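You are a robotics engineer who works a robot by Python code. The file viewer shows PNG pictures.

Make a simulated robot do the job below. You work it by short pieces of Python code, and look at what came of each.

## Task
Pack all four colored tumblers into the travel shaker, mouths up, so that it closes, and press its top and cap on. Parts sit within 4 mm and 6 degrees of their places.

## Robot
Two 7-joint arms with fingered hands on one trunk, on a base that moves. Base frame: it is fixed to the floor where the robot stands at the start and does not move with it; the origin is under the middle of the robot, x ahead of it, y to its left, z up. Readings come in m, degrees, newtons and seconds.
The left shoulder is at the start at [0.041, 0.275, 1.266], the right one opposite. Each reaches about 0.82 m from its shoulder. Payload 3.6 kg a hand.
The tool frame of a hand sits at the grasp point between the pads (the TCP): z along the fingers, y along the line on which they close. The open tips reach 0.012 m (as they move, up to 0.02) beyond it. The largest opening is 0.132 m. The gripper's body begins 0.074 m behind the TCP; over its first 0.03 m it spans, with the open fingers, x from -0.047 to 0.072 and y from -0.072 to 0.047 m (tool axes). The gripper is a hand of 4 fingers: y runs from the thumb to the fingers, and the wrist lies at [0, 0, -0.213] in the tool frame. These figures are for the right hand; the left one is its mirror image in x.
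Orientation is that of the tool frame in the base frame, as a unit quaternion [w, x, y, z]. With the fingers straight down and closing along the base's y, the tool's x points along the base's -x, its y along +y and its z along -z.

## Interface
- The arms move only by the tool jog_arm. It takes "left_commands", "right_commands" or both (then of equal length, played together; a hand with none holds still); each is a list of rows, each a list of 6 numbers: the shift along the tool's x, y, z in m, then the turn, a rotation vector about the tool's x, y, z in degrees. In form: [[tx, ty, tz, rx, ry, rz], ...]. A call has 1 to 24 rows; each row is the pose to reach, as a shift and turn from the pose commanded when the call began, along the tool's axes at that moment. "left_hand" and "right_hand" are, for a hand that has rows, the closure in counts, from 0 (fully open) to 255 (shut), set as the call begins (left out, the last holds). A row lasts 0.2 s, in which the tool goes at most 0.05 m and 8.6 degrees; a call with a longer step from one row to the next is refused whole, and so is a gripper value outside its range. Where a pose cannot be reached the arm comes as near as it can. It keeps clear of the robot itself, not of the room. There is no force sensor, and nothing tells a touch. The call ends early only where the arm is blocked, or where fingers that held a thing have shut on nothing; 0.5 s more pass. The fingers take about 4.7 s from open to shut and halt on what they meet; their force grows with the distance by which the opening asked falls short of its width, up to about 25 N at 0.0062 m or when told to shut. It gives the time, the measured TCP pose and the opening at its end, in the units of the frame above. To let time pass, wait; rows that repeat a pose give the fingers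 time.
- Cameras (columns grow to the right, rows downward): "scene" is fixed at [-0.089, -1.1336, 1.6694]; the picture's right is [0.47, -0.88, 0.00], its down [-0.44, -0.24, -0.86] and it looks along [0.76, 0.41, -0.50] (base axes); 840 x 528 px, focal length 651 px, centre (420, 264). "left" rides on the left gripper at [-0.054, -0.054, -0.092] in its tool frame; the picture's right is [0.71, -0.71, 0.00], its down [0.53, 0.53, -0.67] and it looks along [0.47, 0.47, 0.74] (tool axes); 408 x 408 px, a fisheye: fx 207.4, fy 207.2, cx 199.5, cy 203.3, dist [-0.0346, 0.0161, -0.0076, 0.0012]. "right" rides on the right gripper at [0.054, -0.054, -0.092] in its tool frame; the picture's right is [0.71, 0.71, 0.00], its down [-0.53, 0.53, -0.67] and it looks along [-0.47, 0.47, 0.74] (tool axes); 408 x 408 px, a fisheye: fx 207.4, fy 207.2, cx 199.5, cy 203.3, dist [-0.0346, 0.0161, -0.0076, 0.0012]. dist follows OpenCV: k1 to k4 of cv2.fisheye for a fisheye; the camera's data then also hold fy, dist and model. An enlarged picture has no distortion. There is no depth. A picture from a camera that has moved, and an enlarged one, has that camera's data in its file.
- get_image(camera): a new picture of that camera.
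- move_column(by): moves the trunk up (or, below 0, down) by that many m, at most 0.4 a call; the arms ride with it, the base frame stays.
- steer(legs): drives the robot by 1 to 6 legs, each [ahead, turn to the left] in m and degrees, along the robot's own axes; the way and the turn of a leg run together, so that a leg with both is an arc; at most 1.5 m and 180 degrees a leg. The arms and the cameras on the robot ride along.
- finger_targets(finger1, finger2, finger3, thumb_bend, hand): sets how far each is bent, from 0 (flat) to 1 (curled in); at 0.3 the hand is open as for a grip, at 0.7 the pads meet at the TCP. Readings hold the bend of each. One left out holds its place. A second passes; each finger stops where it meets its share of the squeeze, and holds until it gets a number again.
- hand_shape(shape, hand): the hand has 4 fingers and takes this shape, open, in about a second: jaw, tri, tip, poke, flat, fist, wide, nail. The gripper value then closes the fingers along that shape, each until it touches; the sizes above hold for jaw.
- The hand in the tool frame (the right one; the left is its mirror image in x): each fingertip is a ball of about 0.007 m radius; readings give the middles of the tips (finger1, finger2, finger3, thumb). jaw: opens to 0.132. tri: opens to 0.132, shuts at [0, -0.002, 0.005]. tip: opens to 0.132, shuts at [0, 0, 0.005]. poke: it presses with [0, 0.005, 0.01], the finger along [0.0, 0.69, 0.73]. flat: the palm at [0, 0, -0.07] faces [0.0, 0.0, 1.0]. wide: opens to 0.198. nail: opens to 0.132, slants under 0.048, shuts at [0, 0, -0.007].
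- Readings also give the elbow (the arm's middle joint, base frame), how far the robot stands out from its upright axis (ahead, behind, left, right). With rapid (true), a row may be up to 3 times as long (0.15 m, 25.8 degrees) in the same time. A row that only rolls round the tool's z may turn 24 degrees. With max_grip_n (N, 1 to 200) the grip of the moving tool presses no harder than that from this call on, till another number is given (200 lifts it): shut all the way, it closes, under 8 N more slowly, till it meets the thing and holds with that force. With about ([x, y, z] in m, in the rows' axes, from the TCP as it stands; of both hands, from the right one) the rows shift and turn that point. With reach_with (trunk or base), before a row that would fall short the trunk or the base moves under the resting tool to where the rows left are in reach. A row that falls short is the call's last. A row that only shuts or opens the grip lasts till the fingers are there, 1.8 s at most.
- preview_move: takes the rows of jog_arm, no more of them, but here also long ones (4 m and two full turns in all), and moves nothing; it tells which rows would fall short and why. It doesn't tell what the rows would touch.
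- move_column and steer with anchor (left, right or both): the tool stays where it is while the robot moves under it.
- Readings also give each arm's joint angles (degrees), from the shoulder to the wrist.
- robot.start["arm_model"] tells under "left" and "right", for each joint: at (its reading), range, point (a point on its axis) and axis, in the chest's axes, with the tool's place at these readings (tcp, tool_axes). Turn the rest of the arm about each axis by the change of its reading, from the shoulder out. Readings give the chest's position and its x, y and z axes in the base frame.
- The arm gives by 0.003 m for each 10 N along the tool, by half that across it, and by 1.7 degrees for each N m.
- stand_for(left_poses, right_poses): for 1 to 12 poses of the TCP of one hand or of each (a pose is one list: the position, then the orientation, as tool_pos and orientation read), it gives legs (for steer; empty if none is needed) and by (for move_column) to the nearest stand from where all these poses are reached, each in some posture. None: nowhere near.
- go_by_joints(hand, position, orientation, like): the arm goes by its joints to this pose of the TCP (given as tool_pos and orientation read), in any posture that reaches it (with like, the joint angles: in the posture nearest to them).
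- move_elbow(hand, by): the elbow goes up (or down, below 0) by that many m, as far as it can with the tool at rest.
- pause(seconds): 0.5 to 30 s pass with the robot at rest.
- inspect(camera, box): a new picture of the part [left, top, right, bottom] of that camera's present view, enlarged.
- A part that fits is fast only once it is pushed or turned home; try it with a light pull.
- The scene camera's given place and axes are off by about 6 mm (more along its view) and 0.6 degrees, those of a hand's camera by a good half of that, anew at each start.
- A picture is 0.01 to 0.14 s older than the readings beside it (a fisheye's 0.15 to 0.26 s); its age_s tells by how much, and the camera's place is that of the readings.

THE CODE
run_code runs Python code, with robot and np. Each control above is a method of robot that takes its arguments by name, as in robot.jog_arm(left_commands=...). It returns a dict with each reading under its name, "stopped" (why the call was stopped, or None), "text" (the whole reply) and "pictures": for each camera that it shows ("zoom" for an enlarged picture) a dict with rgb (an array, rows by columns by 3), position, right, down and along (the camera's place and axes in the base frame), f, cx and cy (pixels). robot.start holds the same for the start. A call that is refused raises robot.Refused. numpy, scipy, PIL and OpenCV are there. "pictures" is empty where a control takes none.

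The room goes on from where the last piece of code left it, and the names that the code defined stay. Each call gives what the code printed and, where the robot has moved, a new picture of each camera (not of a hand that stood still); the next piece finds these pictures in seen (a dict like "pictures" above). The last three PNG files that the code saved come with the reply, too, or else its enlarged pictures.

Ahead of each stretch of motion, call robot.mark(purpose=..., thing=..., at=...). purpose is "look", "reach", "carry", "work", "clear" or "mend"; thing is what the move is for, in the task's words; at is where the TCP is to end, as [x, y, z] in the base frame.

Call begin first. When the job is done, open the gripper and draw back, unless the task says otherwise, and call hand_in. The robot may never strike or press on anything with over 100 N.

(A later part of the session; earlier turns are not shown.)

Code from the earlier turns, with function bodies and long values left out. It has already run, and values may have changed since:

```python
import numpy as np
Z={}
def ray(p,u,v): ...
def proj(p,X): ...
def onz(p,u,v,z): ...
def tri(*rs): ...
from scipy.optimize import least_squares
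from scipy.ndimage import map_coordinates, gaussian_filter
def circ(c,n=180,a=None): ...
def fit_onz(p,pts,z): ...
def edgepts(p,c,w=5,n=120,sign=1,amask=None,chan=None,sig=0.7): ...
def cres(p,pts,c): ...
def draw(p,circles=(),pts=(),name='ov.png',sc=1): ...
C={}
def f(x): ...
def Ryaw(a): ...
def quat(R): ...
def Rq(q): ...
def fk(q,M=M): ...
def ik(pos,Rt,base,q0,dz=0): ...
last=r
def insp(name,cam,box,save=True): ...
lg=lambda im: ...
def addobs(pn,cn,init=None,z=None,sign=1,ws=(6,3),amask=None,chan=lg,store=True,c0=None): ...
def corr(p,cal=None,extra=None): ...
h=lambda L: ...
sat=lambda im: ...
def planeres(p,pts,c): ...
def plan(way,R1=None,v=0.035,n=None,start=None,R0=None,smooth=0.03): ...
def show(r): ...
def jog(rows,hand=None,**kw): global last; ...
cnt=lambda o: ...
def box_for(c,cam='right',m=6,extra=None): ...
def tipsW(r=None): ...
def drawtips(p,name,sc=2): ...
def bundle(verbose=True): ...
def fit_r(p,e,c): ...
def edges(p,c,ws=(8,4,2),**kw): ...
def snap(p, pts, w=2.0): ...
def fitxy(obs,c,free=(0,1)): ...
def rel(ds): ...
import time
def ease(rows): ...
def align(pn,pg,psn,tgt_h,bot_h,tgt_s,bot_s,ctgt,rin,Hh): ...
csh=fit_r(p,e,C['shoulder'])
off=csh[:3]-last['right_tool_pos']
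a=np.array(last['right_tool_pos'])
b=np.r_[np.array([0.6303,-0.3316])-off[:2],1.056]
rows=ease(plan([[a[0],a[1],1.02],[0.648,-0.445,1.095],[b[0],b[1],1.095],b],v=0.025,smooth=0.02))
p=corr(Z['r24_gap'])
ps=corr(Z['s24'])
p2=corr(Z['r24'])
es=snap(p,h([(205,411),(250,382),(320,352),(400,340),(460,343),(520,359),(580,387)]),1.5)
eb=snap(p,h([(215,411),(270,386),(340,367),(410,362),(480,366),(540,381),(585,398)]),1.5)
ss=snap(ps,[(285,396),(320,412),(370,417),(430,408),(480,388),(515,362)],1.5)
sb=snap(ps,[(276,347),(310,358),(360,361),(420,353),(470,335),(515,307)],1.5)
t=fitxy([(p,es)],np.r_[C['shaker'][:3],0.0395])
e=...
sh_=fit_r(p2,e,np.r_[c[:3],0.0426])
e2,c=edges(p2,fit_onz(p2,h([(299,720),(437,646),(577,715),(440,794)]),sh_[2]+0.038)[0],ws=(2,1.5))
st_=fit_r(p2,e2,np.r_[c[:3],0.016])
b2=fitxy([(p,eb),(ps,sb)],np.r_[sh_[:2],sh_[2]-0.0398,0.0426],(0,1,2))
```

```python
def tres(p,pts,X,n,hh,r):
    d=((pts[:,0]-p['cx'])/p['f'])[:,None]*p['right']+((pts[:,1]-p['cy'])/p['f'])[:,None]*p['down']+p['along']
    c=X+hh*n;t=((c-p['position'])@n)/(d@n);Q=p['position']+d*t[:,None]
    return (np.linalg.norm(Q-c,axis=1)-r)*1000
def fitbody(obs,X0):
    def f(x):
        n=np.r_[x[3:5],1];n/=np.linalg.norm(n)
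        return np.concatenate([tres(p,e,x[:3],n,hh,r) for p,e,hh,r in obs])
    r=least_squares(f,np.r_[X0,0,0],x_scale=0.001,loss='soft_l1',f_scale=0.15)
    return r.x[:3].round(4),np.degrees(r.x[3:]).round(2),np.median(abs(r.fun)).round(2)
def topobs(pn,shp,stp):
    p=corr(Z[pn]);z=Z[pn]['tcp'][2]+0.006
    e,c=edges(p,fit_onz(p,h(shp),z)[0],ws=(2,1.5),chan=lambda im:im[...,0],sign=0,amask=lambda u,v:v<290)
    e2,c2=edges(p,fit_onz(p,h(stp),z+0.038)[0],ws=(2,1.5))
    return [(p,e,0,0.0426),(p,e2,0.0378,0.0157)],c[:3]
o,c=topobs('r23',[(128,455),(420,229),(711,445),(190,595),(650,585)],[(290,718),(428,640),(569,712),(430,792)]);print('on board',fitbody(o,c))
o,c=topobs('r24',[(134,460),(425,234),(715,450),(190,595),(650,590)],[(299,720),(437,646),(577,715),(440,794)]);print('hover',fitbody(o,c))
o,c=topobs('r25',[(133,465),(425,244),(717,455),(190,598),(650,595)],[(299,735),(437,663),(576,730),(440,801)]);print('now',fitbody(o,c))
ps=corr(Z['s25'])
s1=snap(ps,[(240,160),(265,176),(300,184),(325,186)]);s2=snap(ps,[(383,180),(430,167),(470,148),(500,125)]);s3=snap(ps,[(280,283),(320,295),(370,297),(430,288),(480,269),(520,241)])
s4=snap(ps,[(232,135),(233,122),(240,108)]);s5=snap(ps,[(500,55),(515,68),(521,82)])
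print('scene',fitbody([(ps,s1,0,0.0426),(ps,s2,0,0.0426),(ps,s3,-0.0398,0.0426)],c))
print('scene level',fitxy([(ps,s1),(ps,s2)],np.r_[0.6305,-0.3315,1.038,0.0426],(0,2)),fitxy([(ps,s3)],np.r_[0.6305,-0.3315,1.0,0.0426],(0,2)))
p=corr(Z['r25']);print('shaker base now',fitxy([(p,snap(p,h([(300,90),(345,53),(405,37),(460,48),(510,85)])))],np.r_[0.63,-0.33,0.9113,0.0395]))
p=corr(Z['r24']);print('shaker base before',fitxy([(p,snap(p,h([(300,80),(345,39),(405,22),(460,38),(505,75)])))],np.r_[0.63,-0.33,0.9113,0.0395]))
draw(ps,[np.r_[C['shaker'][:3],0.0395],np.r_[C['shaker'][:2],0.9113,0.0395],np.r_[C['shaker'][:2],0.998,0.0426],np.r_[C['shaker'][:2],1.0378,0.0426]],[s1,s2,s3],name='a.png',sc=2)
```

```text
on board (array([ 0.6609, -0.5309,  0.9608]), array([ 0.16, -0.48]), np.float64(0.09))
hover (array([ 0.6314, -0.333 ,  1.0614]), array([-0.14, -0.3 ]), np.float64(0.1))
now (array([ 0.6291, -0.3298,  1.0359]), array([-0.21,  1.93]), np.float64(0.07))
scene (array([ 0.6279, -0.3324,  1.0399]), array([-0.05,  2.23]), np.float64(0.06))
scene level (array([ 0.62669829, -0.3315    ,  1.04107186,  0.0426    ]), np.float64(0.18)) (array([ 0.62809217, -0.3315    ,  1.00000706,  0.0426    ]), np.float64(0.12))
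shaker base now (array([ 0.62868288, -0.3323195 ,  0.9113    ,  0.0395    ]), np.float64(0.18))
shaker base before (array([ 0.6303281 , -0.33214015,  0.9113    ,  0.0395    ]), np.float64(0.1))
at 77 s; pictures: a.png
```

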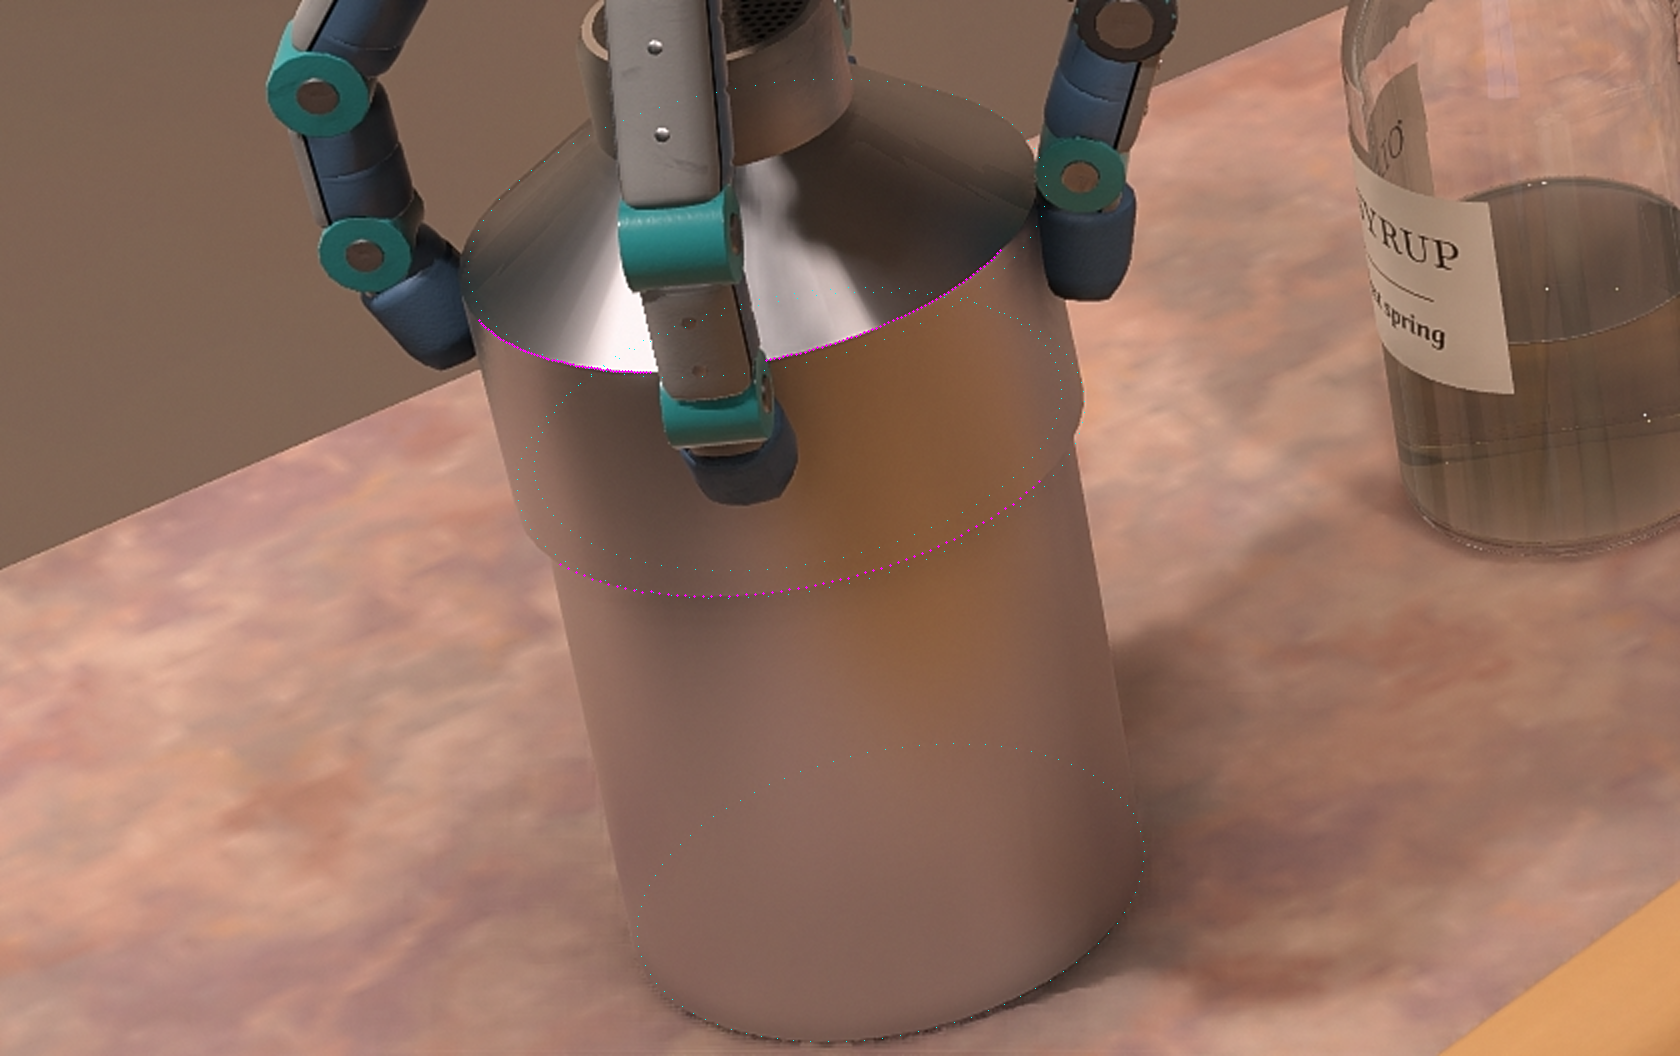

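```python
robot.mark(purpose='mend',thing='shaker top',at=[0.632,-0.333,1.029])
jog(rel([[0.0001,-0.0006,0.003],[0.0002,-0.0014,0.004],[0.0002,-0.0018,0.0038],[0.0002,-0.0018,0.0035]]));time.sleep(0.4)
insp('r26','right',[115,90,295,280])
insp('s26','scene',[150,262,290,350]);
```

```text
t 77.7 stopped None pos [0.6304, -0.3324, 1.0282] rot [36.83  0.14 -0.07] open 0.0772
 tips [[0.0473, 0.0005, 0.0049], [-0.0007, 0.0476, 0.0045], [-0.0457, 0.0009, 0.0046], [0.0007, -0.0436, 0.0051]] bend [0.46, 0.45, 0.47, 0.47]
 q [-51.8, 143.2, 31.8, 109.1, -58.9, 49.7, 107.4] elbow [0.4782, -0.5025, 1.4169] chest [0.1222, -0.1338, 1.2409]
["right joints allow a turn about the tool's z of: [60.0, -280.0]"]
at 78 s; pictures: scene, r26.png, s26.png
```

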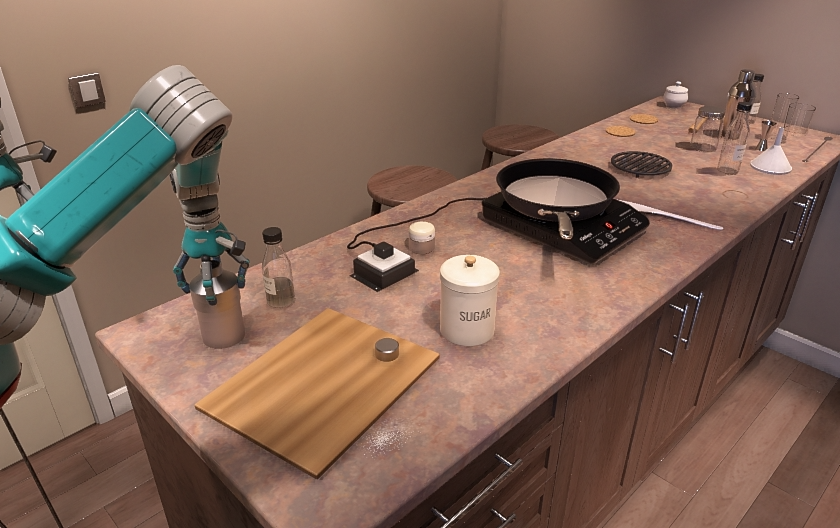

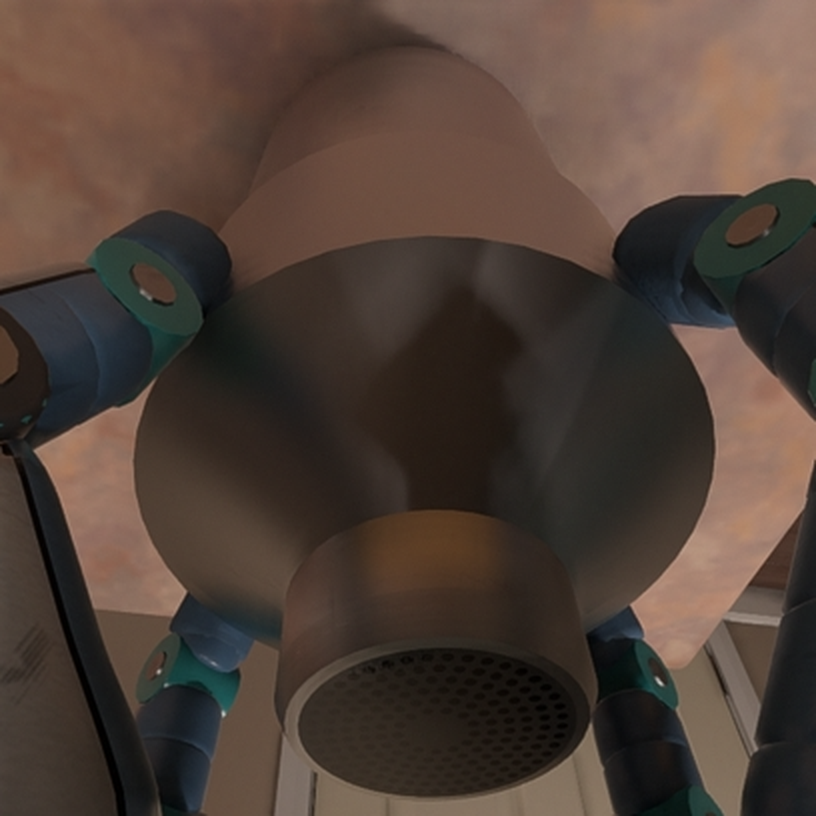

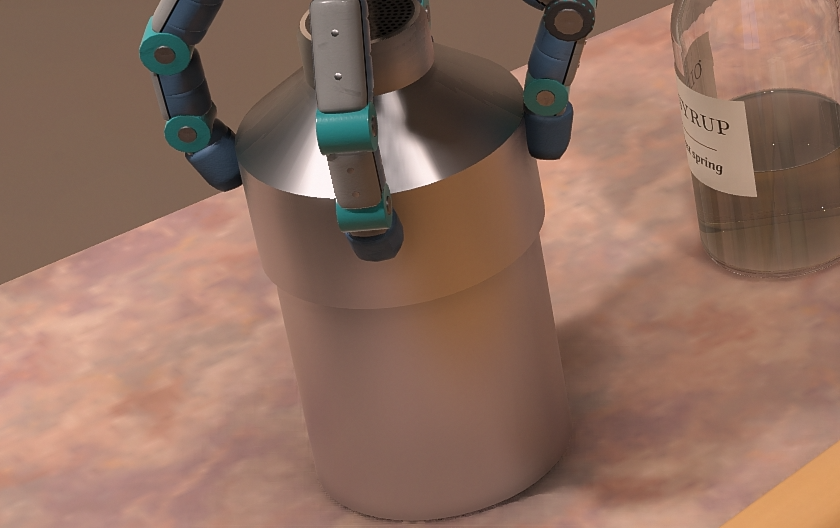

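```python
def topz(name):
    ps=corr(Z[name]);best=None
    g=gaussian_filter(ps['rgb'].astype(float)[...,2],0.7)
    a=np.radians(np.r_[np.linspace(185,203,12),np.linspace(232,246,12)])
    zs=np.arange(1.015,1.05,0.0001);v=[]
    for z in zs:
        P=proj(ps,circ([0.6305,-0.3315,z,0.0426],a=a));v.append(map_coordinates(g,[P[:,1]-.5,P[:,0]-.5],order=1))
    d=np.gradient(np.array(v),axis=0)
    return zs[np.argmax(gaussian_filter(d[:,:12].sum(1),2))].round(4),zs[np.argmax(gaussian_filter(d[:,12:].sum(1),2))].round(4)
print(topz('s25'),topz('s26'))
o,c=topobs('r26',[(134,460),(425,237),(715,450),(190,595),(650,590)],[(299,722),(437,648),(577,717),(440,795)]);print('now',fitbody(o,c))
robot.mark(purpose='work',thing='press the shaker top on',at=[0.631,-0.3325,1.021])
jog(rel([[0,0,-z] for z in (0.002,0.004,0.006,0.008,0.009)]));time.sleep(0.4)
insp('r27','right',[115,90,295,280])
insp('s27','scene',[150,262,290,350]);print(topz('s27'))
```

```text
(np.float64(1.0382), np.float64(1.04)) (np.float64(1.0343), np.float64(1.0346))
now (array([ 0.6295, -0.3319,  1.0333]), array([ 0.08, -0.05]), np.float64(0.09))
t 78.8 stopped None pos [0.6311, -0.332, 1.0232] rot [36.83  0.    0.  ] open 0.077
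 tips [[0.0473, 0.0005, 0.0049], [-0.0007, 0.0476, 0.0045], [-0.0451, 0.0004, 0.0051], [0.0007, -0.0436, 0.0051]] bend [0.46, 0.45, 0.47, 0.47]
 q [-52.7, 143.7, 31.8, 108.8, -59.0, 48.7, 107.3] elbow [0.4797, -0.4992, 1.4174] chest [0.1205, -0.1338, 1.2421]
["right joints allow a turn about the tool's z of: [60.0, -280.0]"]
(np.float64(1.0307), np.float64(1.0305))
at 79 s; pictures: scene, right, r27.png, s27.png
```

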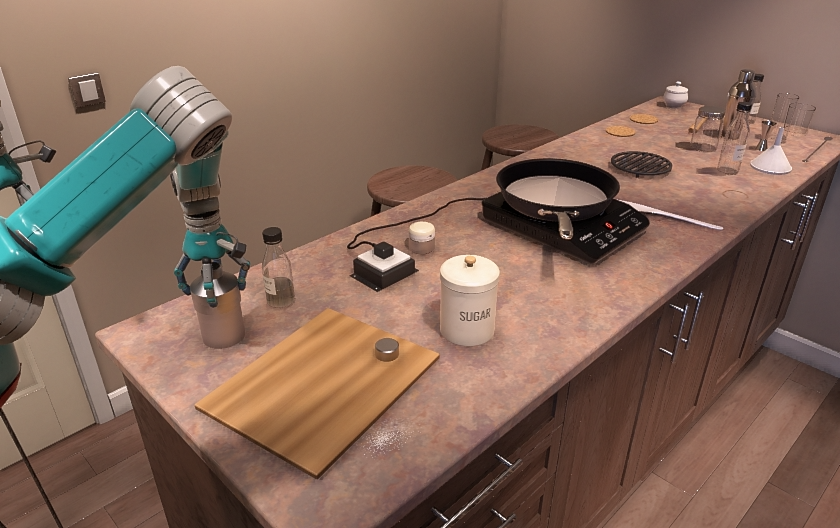

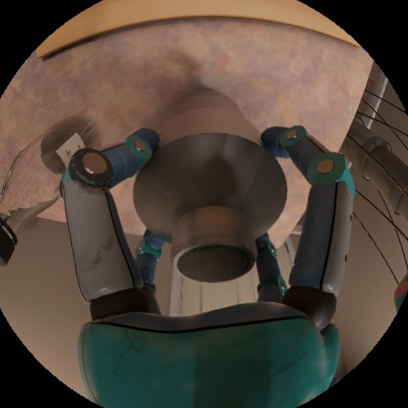

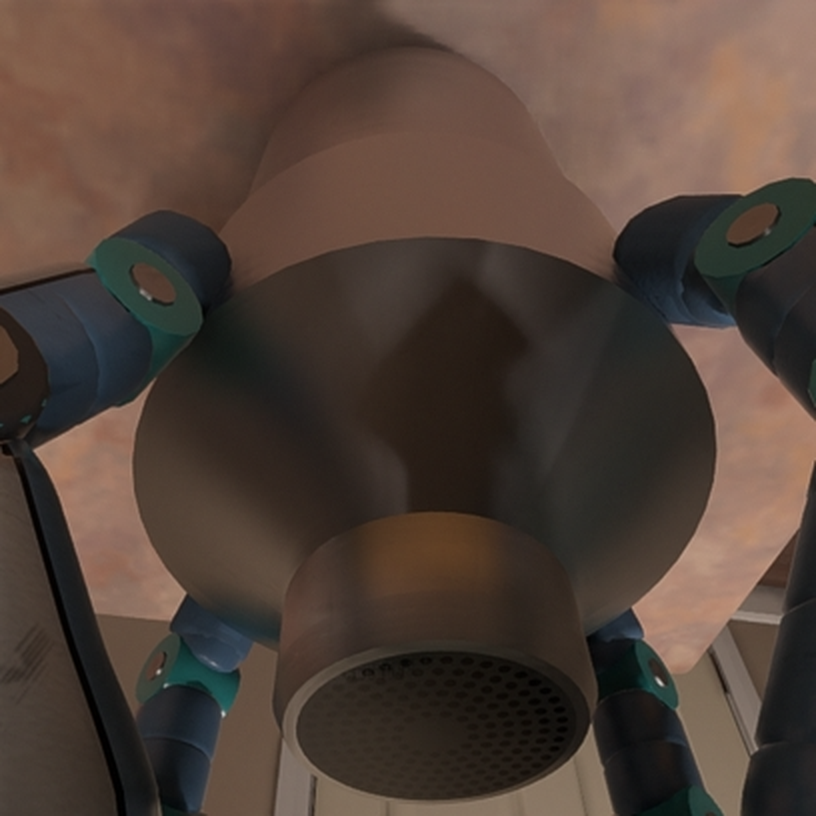

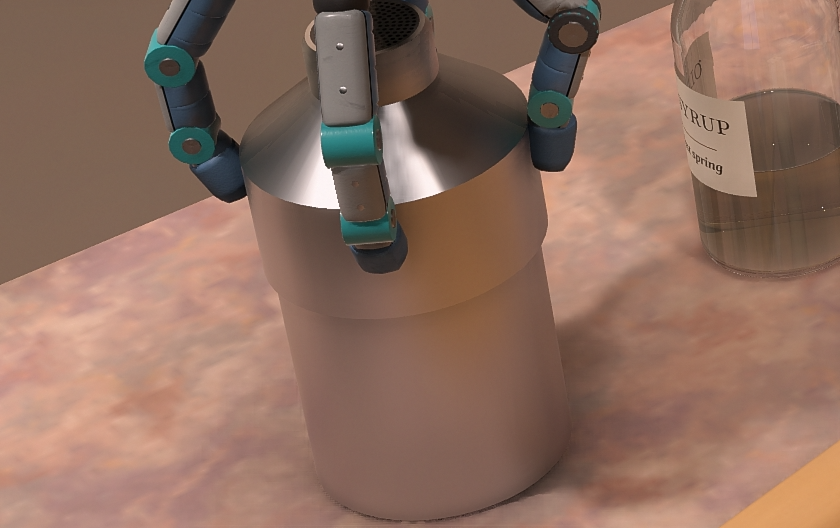

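```python
jog(rel([[0,0,-z] for z in (0.002,0.004,0.0055,0.006)]));time.sleep(0.4)
insp('r28','right',[115,90,295,280])
insp('s28','scene',[150,262,290,350]);print(topz('s28'))
```

```text
t 79.7 stopped None pos [0.6324, -0.3319, 1.0219] rot [36.83 -0.36  0.  ] open 0.077
 tips [[0.0473, 0.0005, 0.0049], [-0.0007, 0.0476, 0.0045], [-0.0451, 0.0004, 0.0051], [0.0007, -0.0436, 0.0051]] bend [0.46, 0.45, 0.47, 0.47]
 q [-53.1, 143.9, 31.7, 108.7, -59.1, 48.2, 107.3] elbow [0.4831, -0.5021, 1.415] chest [0.1204, -0.1331, 1.2428]
["right joints allow a turn about the tool's z of: [60.0, -280.0]"]
(np.float64(1.0296), np.float64(1.0295))
at 80 s; pictures: scene, r28.png, s28.png
```

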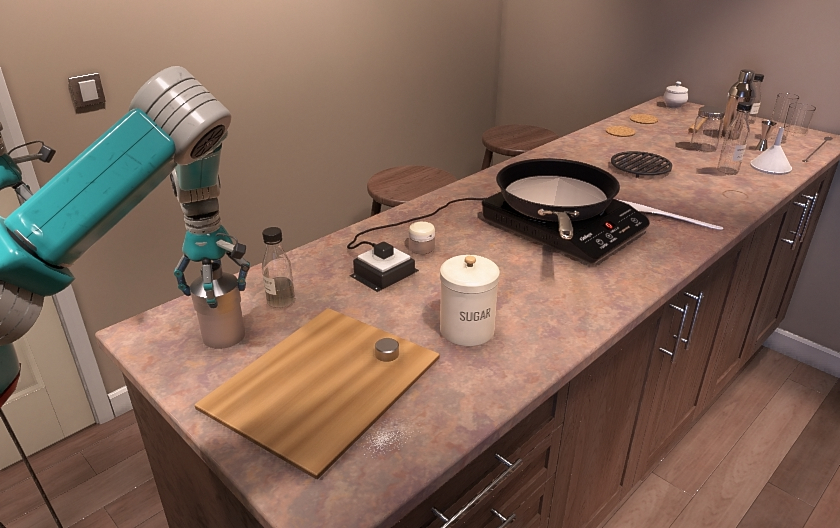

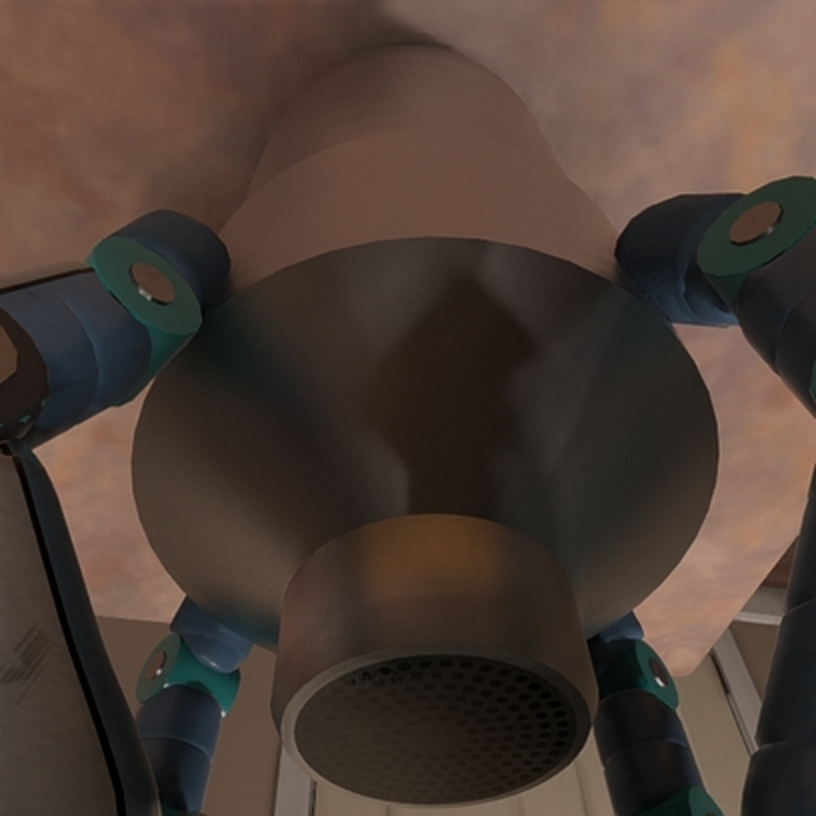

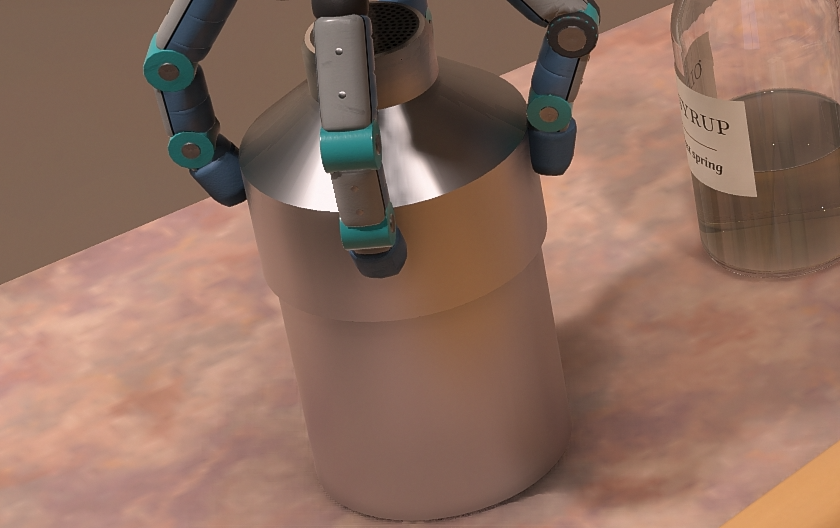

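```python
robot.mark(purpose='work',thing='check the shaker top with a light pull',at=[0.631,-0.332,1.029])
jog(rel([[0,0,z] for z in (0.004,0.008,0.011,0.0135,0.0155)]));time.sleep(0.4)
insp('r29','right',[115,90,295,280])
insp('s29','scene',[150,262,290,350]);print(topz('s29'))
```

```text
t 81.2 stopped None pos [0.6326, -0.3326, 1.0255] rot [36.72  0.25 -0.04] open 0.0773
 tips [[0.0473, 0.0005, 0.0049], [-0.0007, 0.0476, 0.0045], [-0.0451, 0.0004, 0.0051], [0.0007, -0.0436, 0.0051]] bend [0.46, 0.45, 0.47, 0.47]
 q [-51.9, 143.5, 31.3, 109.1, -58.7, 49.2, 107.2] elbow [0.4757, -0.5028, 1.4204] chest [0.1235, -0.1337, 1.2408]
["right joints allow a turn about the tool's z of: [60.0, -280.0]"]
(np.float64(1.0312), np.float64(1.0306))
at 81 s; pictures: scene, right, r29.png, s29.png
```

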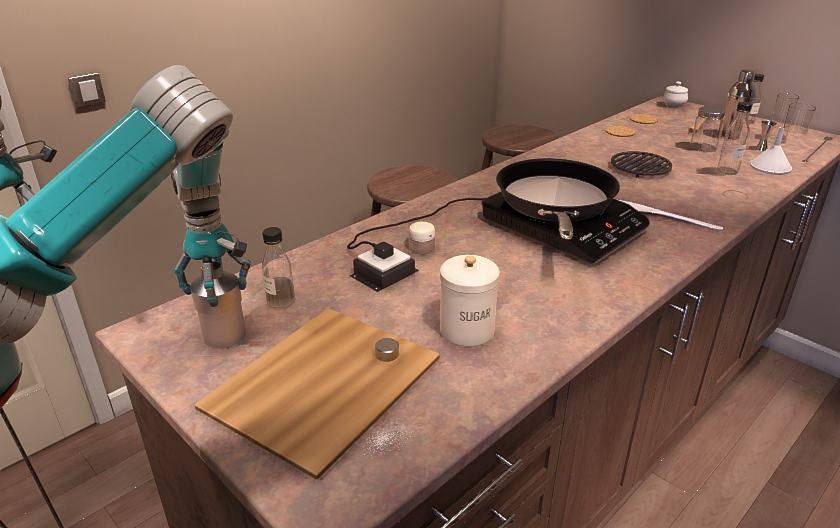

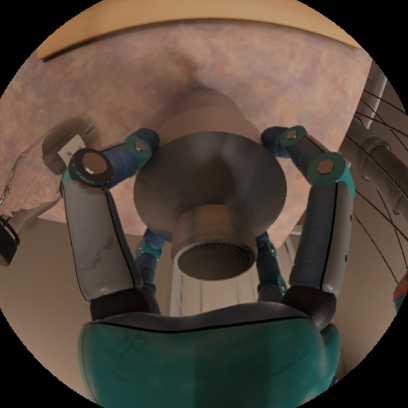

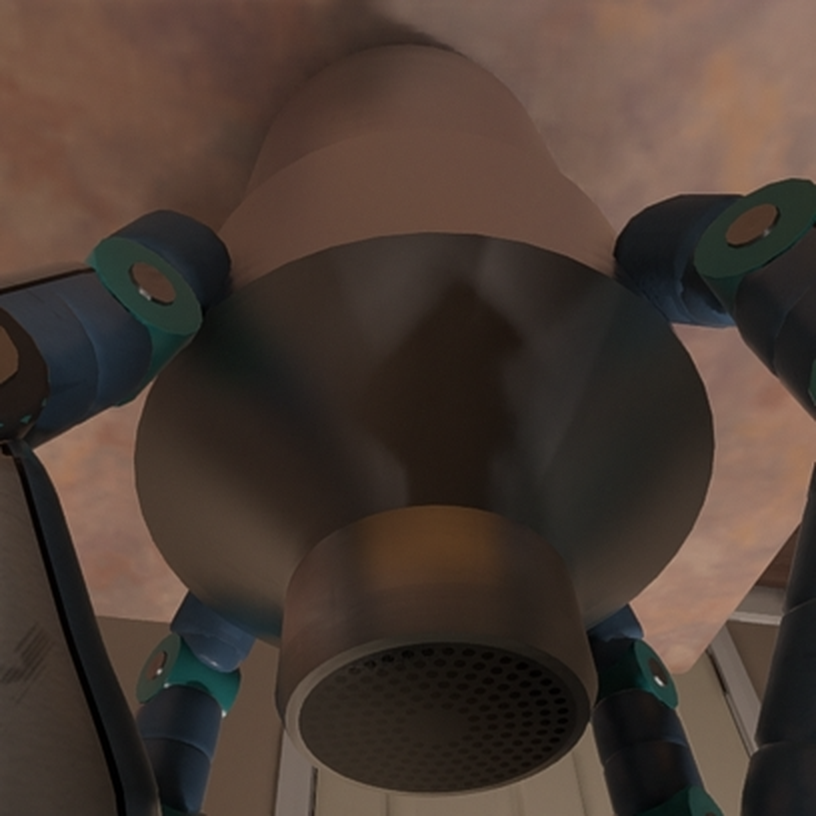

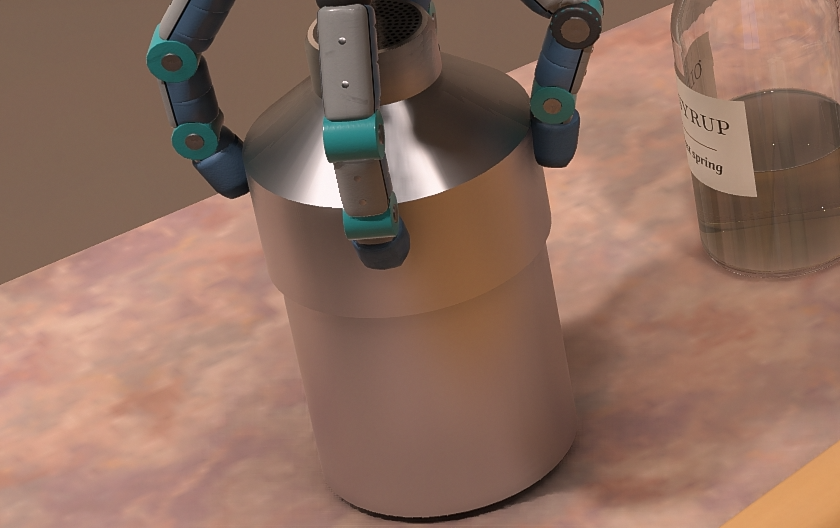

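```python
robot.mark(purpose='work',thing='set the shaker down with its top on',at=[0.632,-0.3325,1.023])
jog(rel([[0,0,-z] for z in (0.002,0.0045,0.007)]))
robot.mark(purpose='clear',thing='shaker top',at=[0.632,-0.3325,1.07])
jog(rel([[0,0,z] for z in (0.0003,0.0006,0.001,0.0015,0.002,0.008,0.025,0.05)]),cnt(0.104))
insp('s30','scene',[150,255,290,352])
a=np.array(last['right_tool_pos']);b=np.r_[C['captop'][:2]-[0.0005,0.0005],0.975]
robot.mark(purpose='reach',thing='shaker cap',at=[float(b[0]),float(b[1]),0.94])
jog(ease(plan([[a[0],a[1],1.105],[0.66,-0.43,1.105],[b[0],b[1],1.02],b],v=0.035,smooth=0.018)),cnt(0.07))
insp('r31','right',box_for(C['captop'],m=25))
insp('s31','scene',[150,255,290,352]);
```

```text
t 82.1 stopped None pos [0.6326, -0.3328, 1.0223] rot [36.98 -0.04  0.11] open 0.0774
 tips [[0.0473, 0.0005, 0.0049], [-0.0007, 0.0476, 0.0045], [-0.0451, 0.0004, 0.0051], [0.0007, -0.0436, 0.0051]] bend [0.46, 0.45, 0.47, 0.47]
 q [-52.4, 143.8, 31.3, 108.9, -58.8, 48.4, 107.1] elbow [0.478, -0.4993, 1.4159] chest [0.123, -0.1338, 1.241]
["right joints allow a turn about the tool's z of: [60.0, -280.0]"]
t 85.2 stopped None pos [0.6296, -0.333, 1.071] rot [36.83  0.11  0.04] open 0.1038
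 tips [[0.0573, -0.0003, 0.0059], [0.0002, 0.0577, 0.0066], [-0.0594, 0.0002, 0.005], [-0.0007, -0.0587, 0.0059]] bend [0.39, 0.39, 0.39, 0.39]
 q [-45.1, 140.2, 32.3, 109.4, -56.9, 57.0, 106.5] elbow [0.4608, -0.52, 1.4291] chest [0.1215, -0.1338, 1.2414]
["right joints allow a turn about the tool's z of: [70.0, -280.0]"]
t 88.7 stopped None pos [0.7186, -0.6425, 1.0148] rot [36.98 -0.22 -0.07] open 0.0692
 tips [[0.0409, -0.0001, 0.0054], [0.0001, 0.0413, 0.0063], [-0.0417, -0.0005, 0.0052], [0.0, -0.0406, 0.0051]] bend [0.49, 0.49, 0.49, 0.49]
 q [-66.2, 139.2, -0.7, 61.9, -10.6, 55.5, 30.7] elbow [0.4853, -0.5417, 1.3683] chest [0.1222, -0.1344, 1.24]
['right hand out of reach, approached as far as the arm can: row 14 (row 14: joint 1 at its end (1 is at the shoulder); short by 0.021 m and 0.0 degrees)', "right joints allow a turn about the tool's z of: [140.0, -210.0]"]
at 89 s; pictures: scene, right, s30.png, r31.png, s31.png
```

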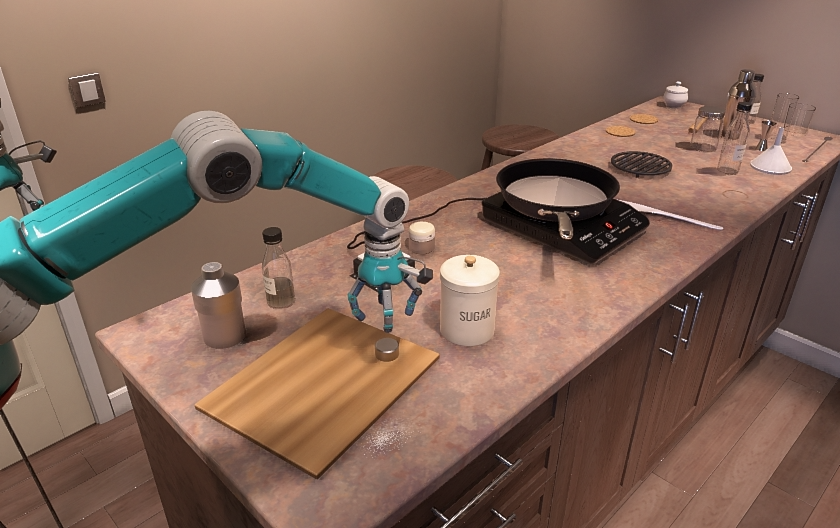

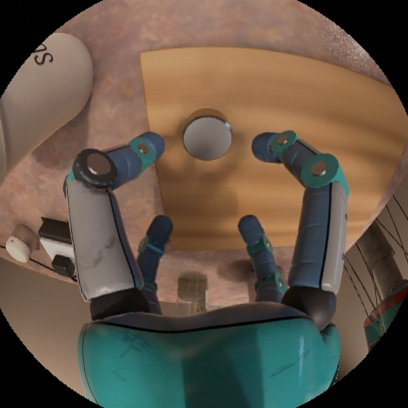

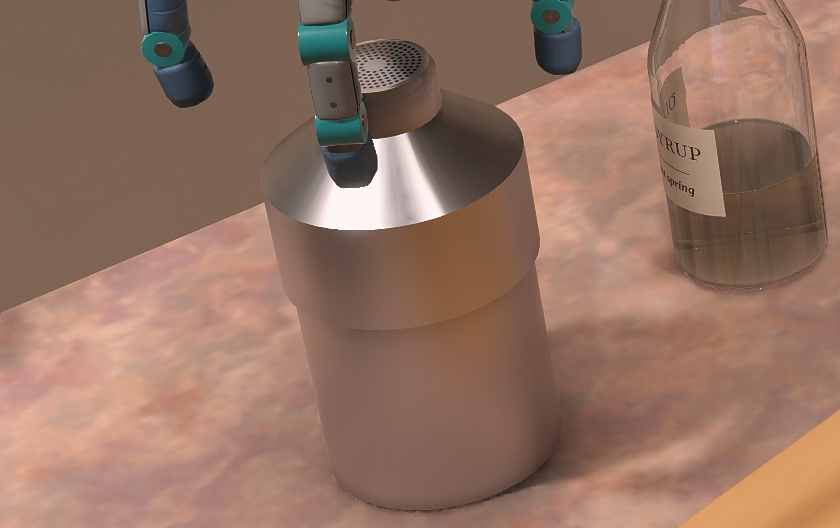

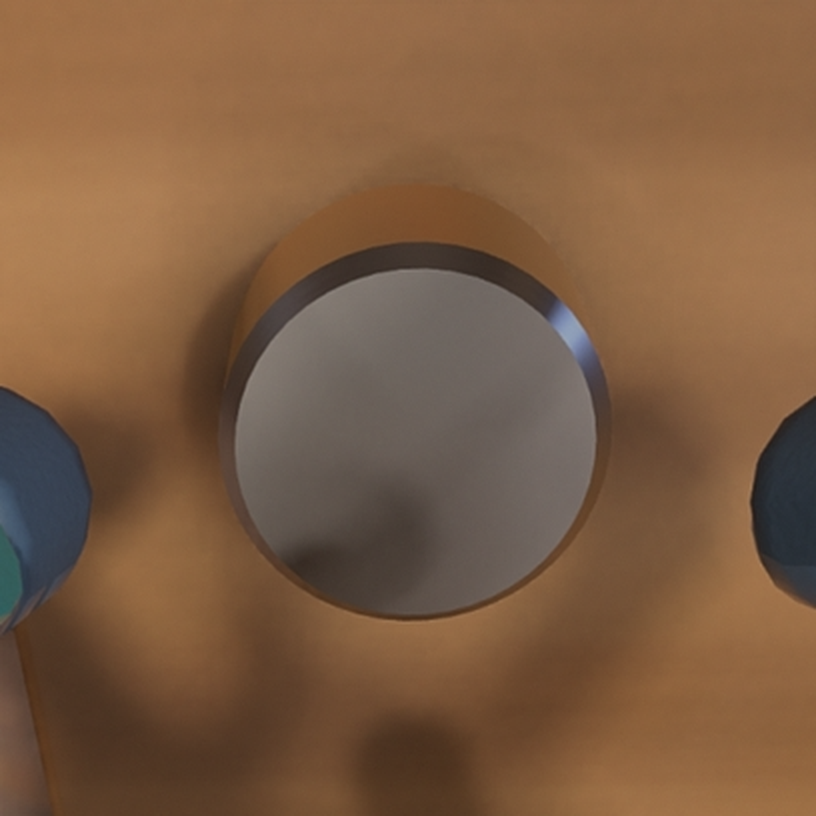

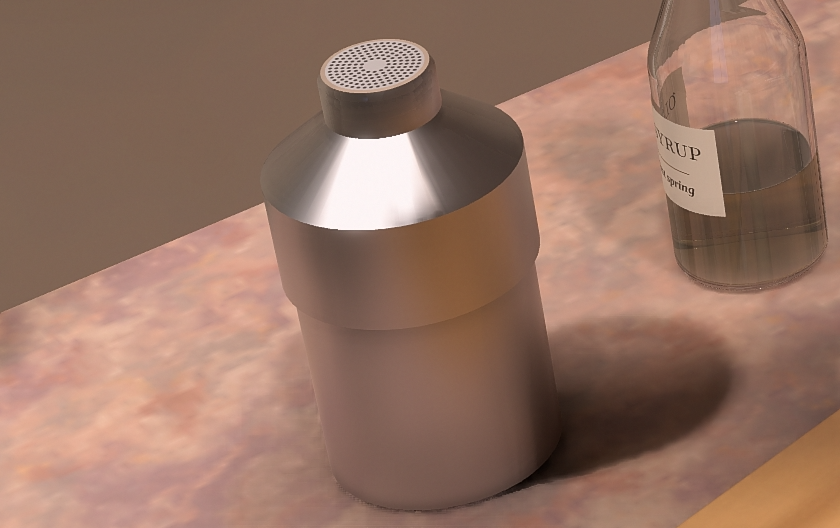

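```python
p=corr(Z['r31'])
e,c=edges(p,fit_onz(p,h([(235,440),(418,268),(597,440),(415,615)]),0.9432)[0],ws=(2,1.5),sign=-1,chan=lambda im:im[...,2]);print(c.round(4));cc=c
print('outer',fitxy([(p,snap(p,h([(240,352),(290,291),(350,254),(420,242),(490,257),(545,290)])))],np.r_[c[:2],0.9412,0.0215],(3,)))
ps=corr(Z['s31']);e,c=edges(ps,fit_onz(ps,[(321,76),(385,39),(429,56),(365,93)],1.067)[0],ws=(2,1.5),sign=-1,chan=lambda im:im[...,0]);print('neck top',c.round(4));cn=c
print('neck base',fitxy([(ps,snap(ps,[(330,129),(350,137),(375,139),(400,135),(420,127)]))],np.r_[c[:2],1.05,0.0188],(2,3)), topz('s31'))
b=np.r_[cc[:2],0.9395]
print(robot.preview_move(right_commands=plan([b],n=5))['text'])
```

```text
[ 0.7149 -0.6458  0.9432  0.0202]
outer (array([ 0.71492963, -0.64583749,  0.9412    ,  0.02224791]), np.float64(0.03))
neck top [ 0.6312 -0.3333  1.067   0.0175]
neck base (array([ 0.63124969, -0.33329904,  1.0501449 ,  0.01900045]), np.float64(0.1)) (np.float64(1.03), np.float64(1.0292))
right hand would fall short: row 1, 2, 3, 4, 5 (row 1: joint 1 at its end (1 is at the shoulder); short by 0.007 m and 0.0 degrees; another posture of the arm reaches the last pose; with reach_with the robot looks for a place from which the rows are in reach)
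right fingertips at the last pose, as now bent (base frame): [[0.681, -0.672, 0.933], [0.689, -0.614, 0.932], [0.748, -0.622, 0.933], [0.739, -0.68, 0.933]]
at 89 s; pictures: scene
```

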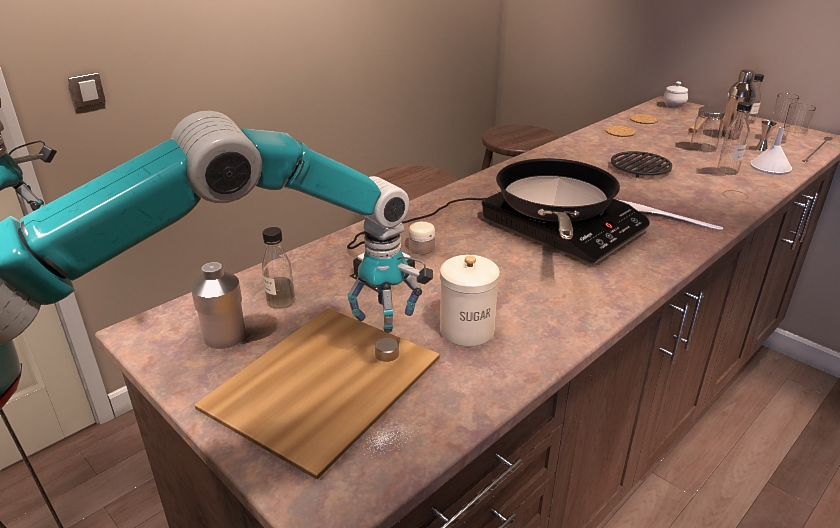

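```python
print(robot.preview_move(right_commands=rel([[-0.003,-0.003,0],[-0.003,-0.003,0.08],[-0.06,0.21,0.17],[-0.087,0.309,0.17],[-0.087,0.309,0.11]]))['text'])
robot.mark(purpose='reach',thing='shaker cap',at=[0.716,-0.645,0.939])
last=robot.move_column(by=-0.075);show(last);time.sleep(0.4)
insp('r32','right',[140,125,270,245])
insp('s32','scene',[320,295,460,383]);
```

```text
every row is in reach
right fingertips at the last pose, as now bent (base frame): [[0.598, -0.359, 1.118], [0.606, -0.301, 1.117], [0.665, -0.309, 1.118], [0.656, -0.367, 1.118]]
t 90.1 stopped None pos [0.7176, -0.6436, 0.9397] rot [36.83 -0.22 -0.07] open 0.0692
 tips [[0.0409, -0.0001, 0.0054], [0.0001, 0.0413, 0.0063], [-0.0417, -0.0005, 0.0052], [0.0, -0.0406, 0.0051]] bend [0.49, 0.49, 0.49, 0.49]
 q [-64.7, 136.6, 2.1, 62.8, -15.7, 55.4, 33.2] elbow [0.4822, -0.5523, 1.2922] chest [0.1246, -0.1328, 1.1662]
at 90 s; pictures: scene, right, left, r32.png, s32.png
```

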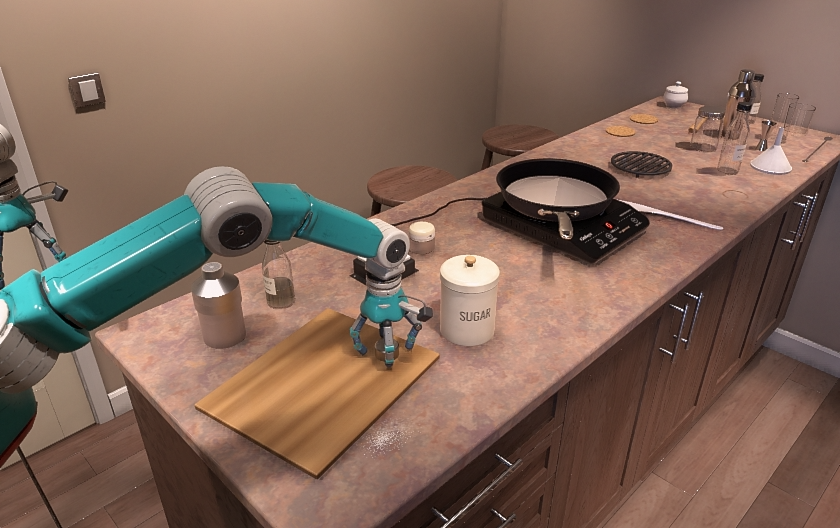

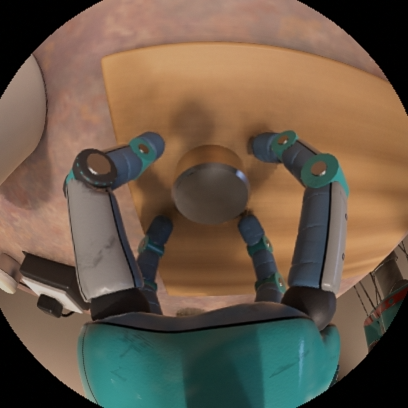

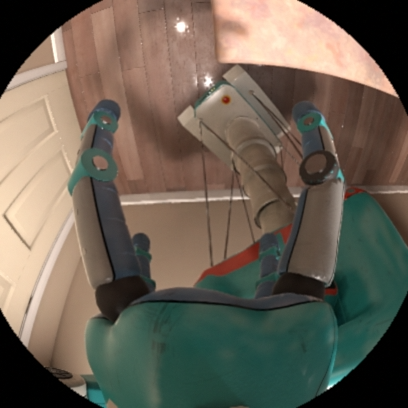

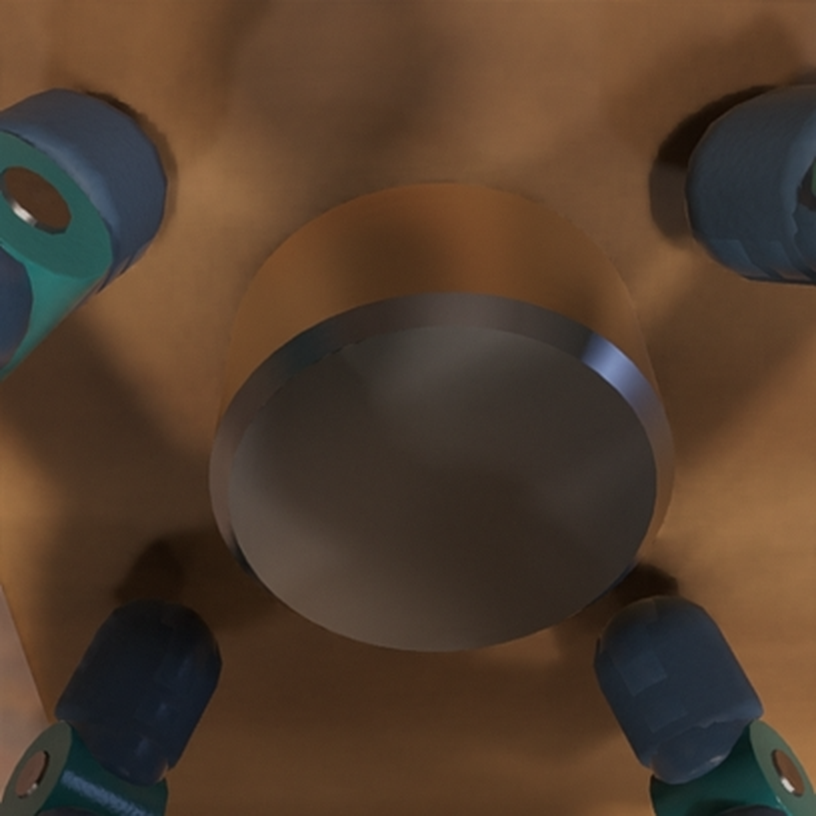

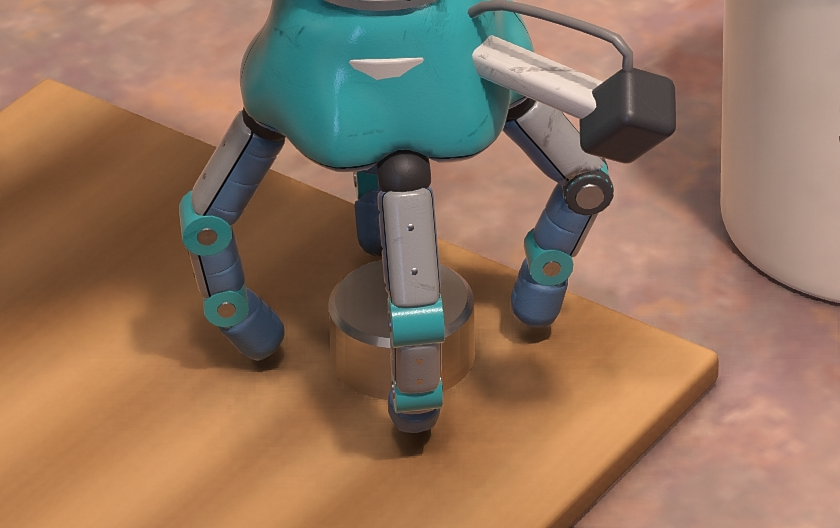

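```python
p=corr(Z['r32'])
e1=snap(p,h([(211,500),(212,455),(235,397),(290,340),(370,302),(450,293),(530,303),(600,338),(650,390)]))
e2=snap(p,h([(290,610),(360,641),(440,652),(520,640),(590,606)]))
X,tl,rs=fitbody([(p,e1,-0.002,0.0222),(p,e2,0,0.0202)],[0.715,-0.645,0.943]);print(X,tl,rs)
r_=least_squares(lambda x:np.r_[planeres(p,e1,np.r_[x[:2],x[2]-0.002,0.0222]),planeres(p,e2,np.r_[x,0.0202])]*1000,[0.715,-0.645,0.943],x_scale=0.001);o=r_.x-last['right_tool_pos'];print(r_.x.round(4),o.round(4))
assert np.linalg.norm(o[:2])<0.006
jog(rel([[o[0],o[1],0]]*7),255,max_grip_n=14)
insp('r33','right',[140,125,270,245])
insp('s33','scene',[320,295,460,383]);
```

```text
[ 0.7161 -0.6463  0.9444] [ 0.09 -0.22] 0.03
[ 0.716  -0.6464  0.9446] [-0.0016 -0.0028  0.0049]
t 92.0 stopped None pos [0.7169, -0.6465, 0.9378] rot [36.83 -0.11 -0.04] open 0.0407
 tips [[0.025, -0.0002, 0.0047], [-0.0005, 0.024, 0.0055], [-0.0263, -0.0005, 0.0049], [0.0002, -0.0274, 0.005]] bend [0.59, 0.59, 0.59, 0.57]
 q [-64.5, 136.2, 1.9, 63.0, -15.9, 55.3, 33.0] elbow [0.4776, -0.5549, 1.2901] chest [0.1249, -0.1328, 1.1661]
["right joints allow a turn about the tool's z of: [150.0, -210.0]"]
at 92 s; pictures: scene, right, r33.png, s33.png
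```

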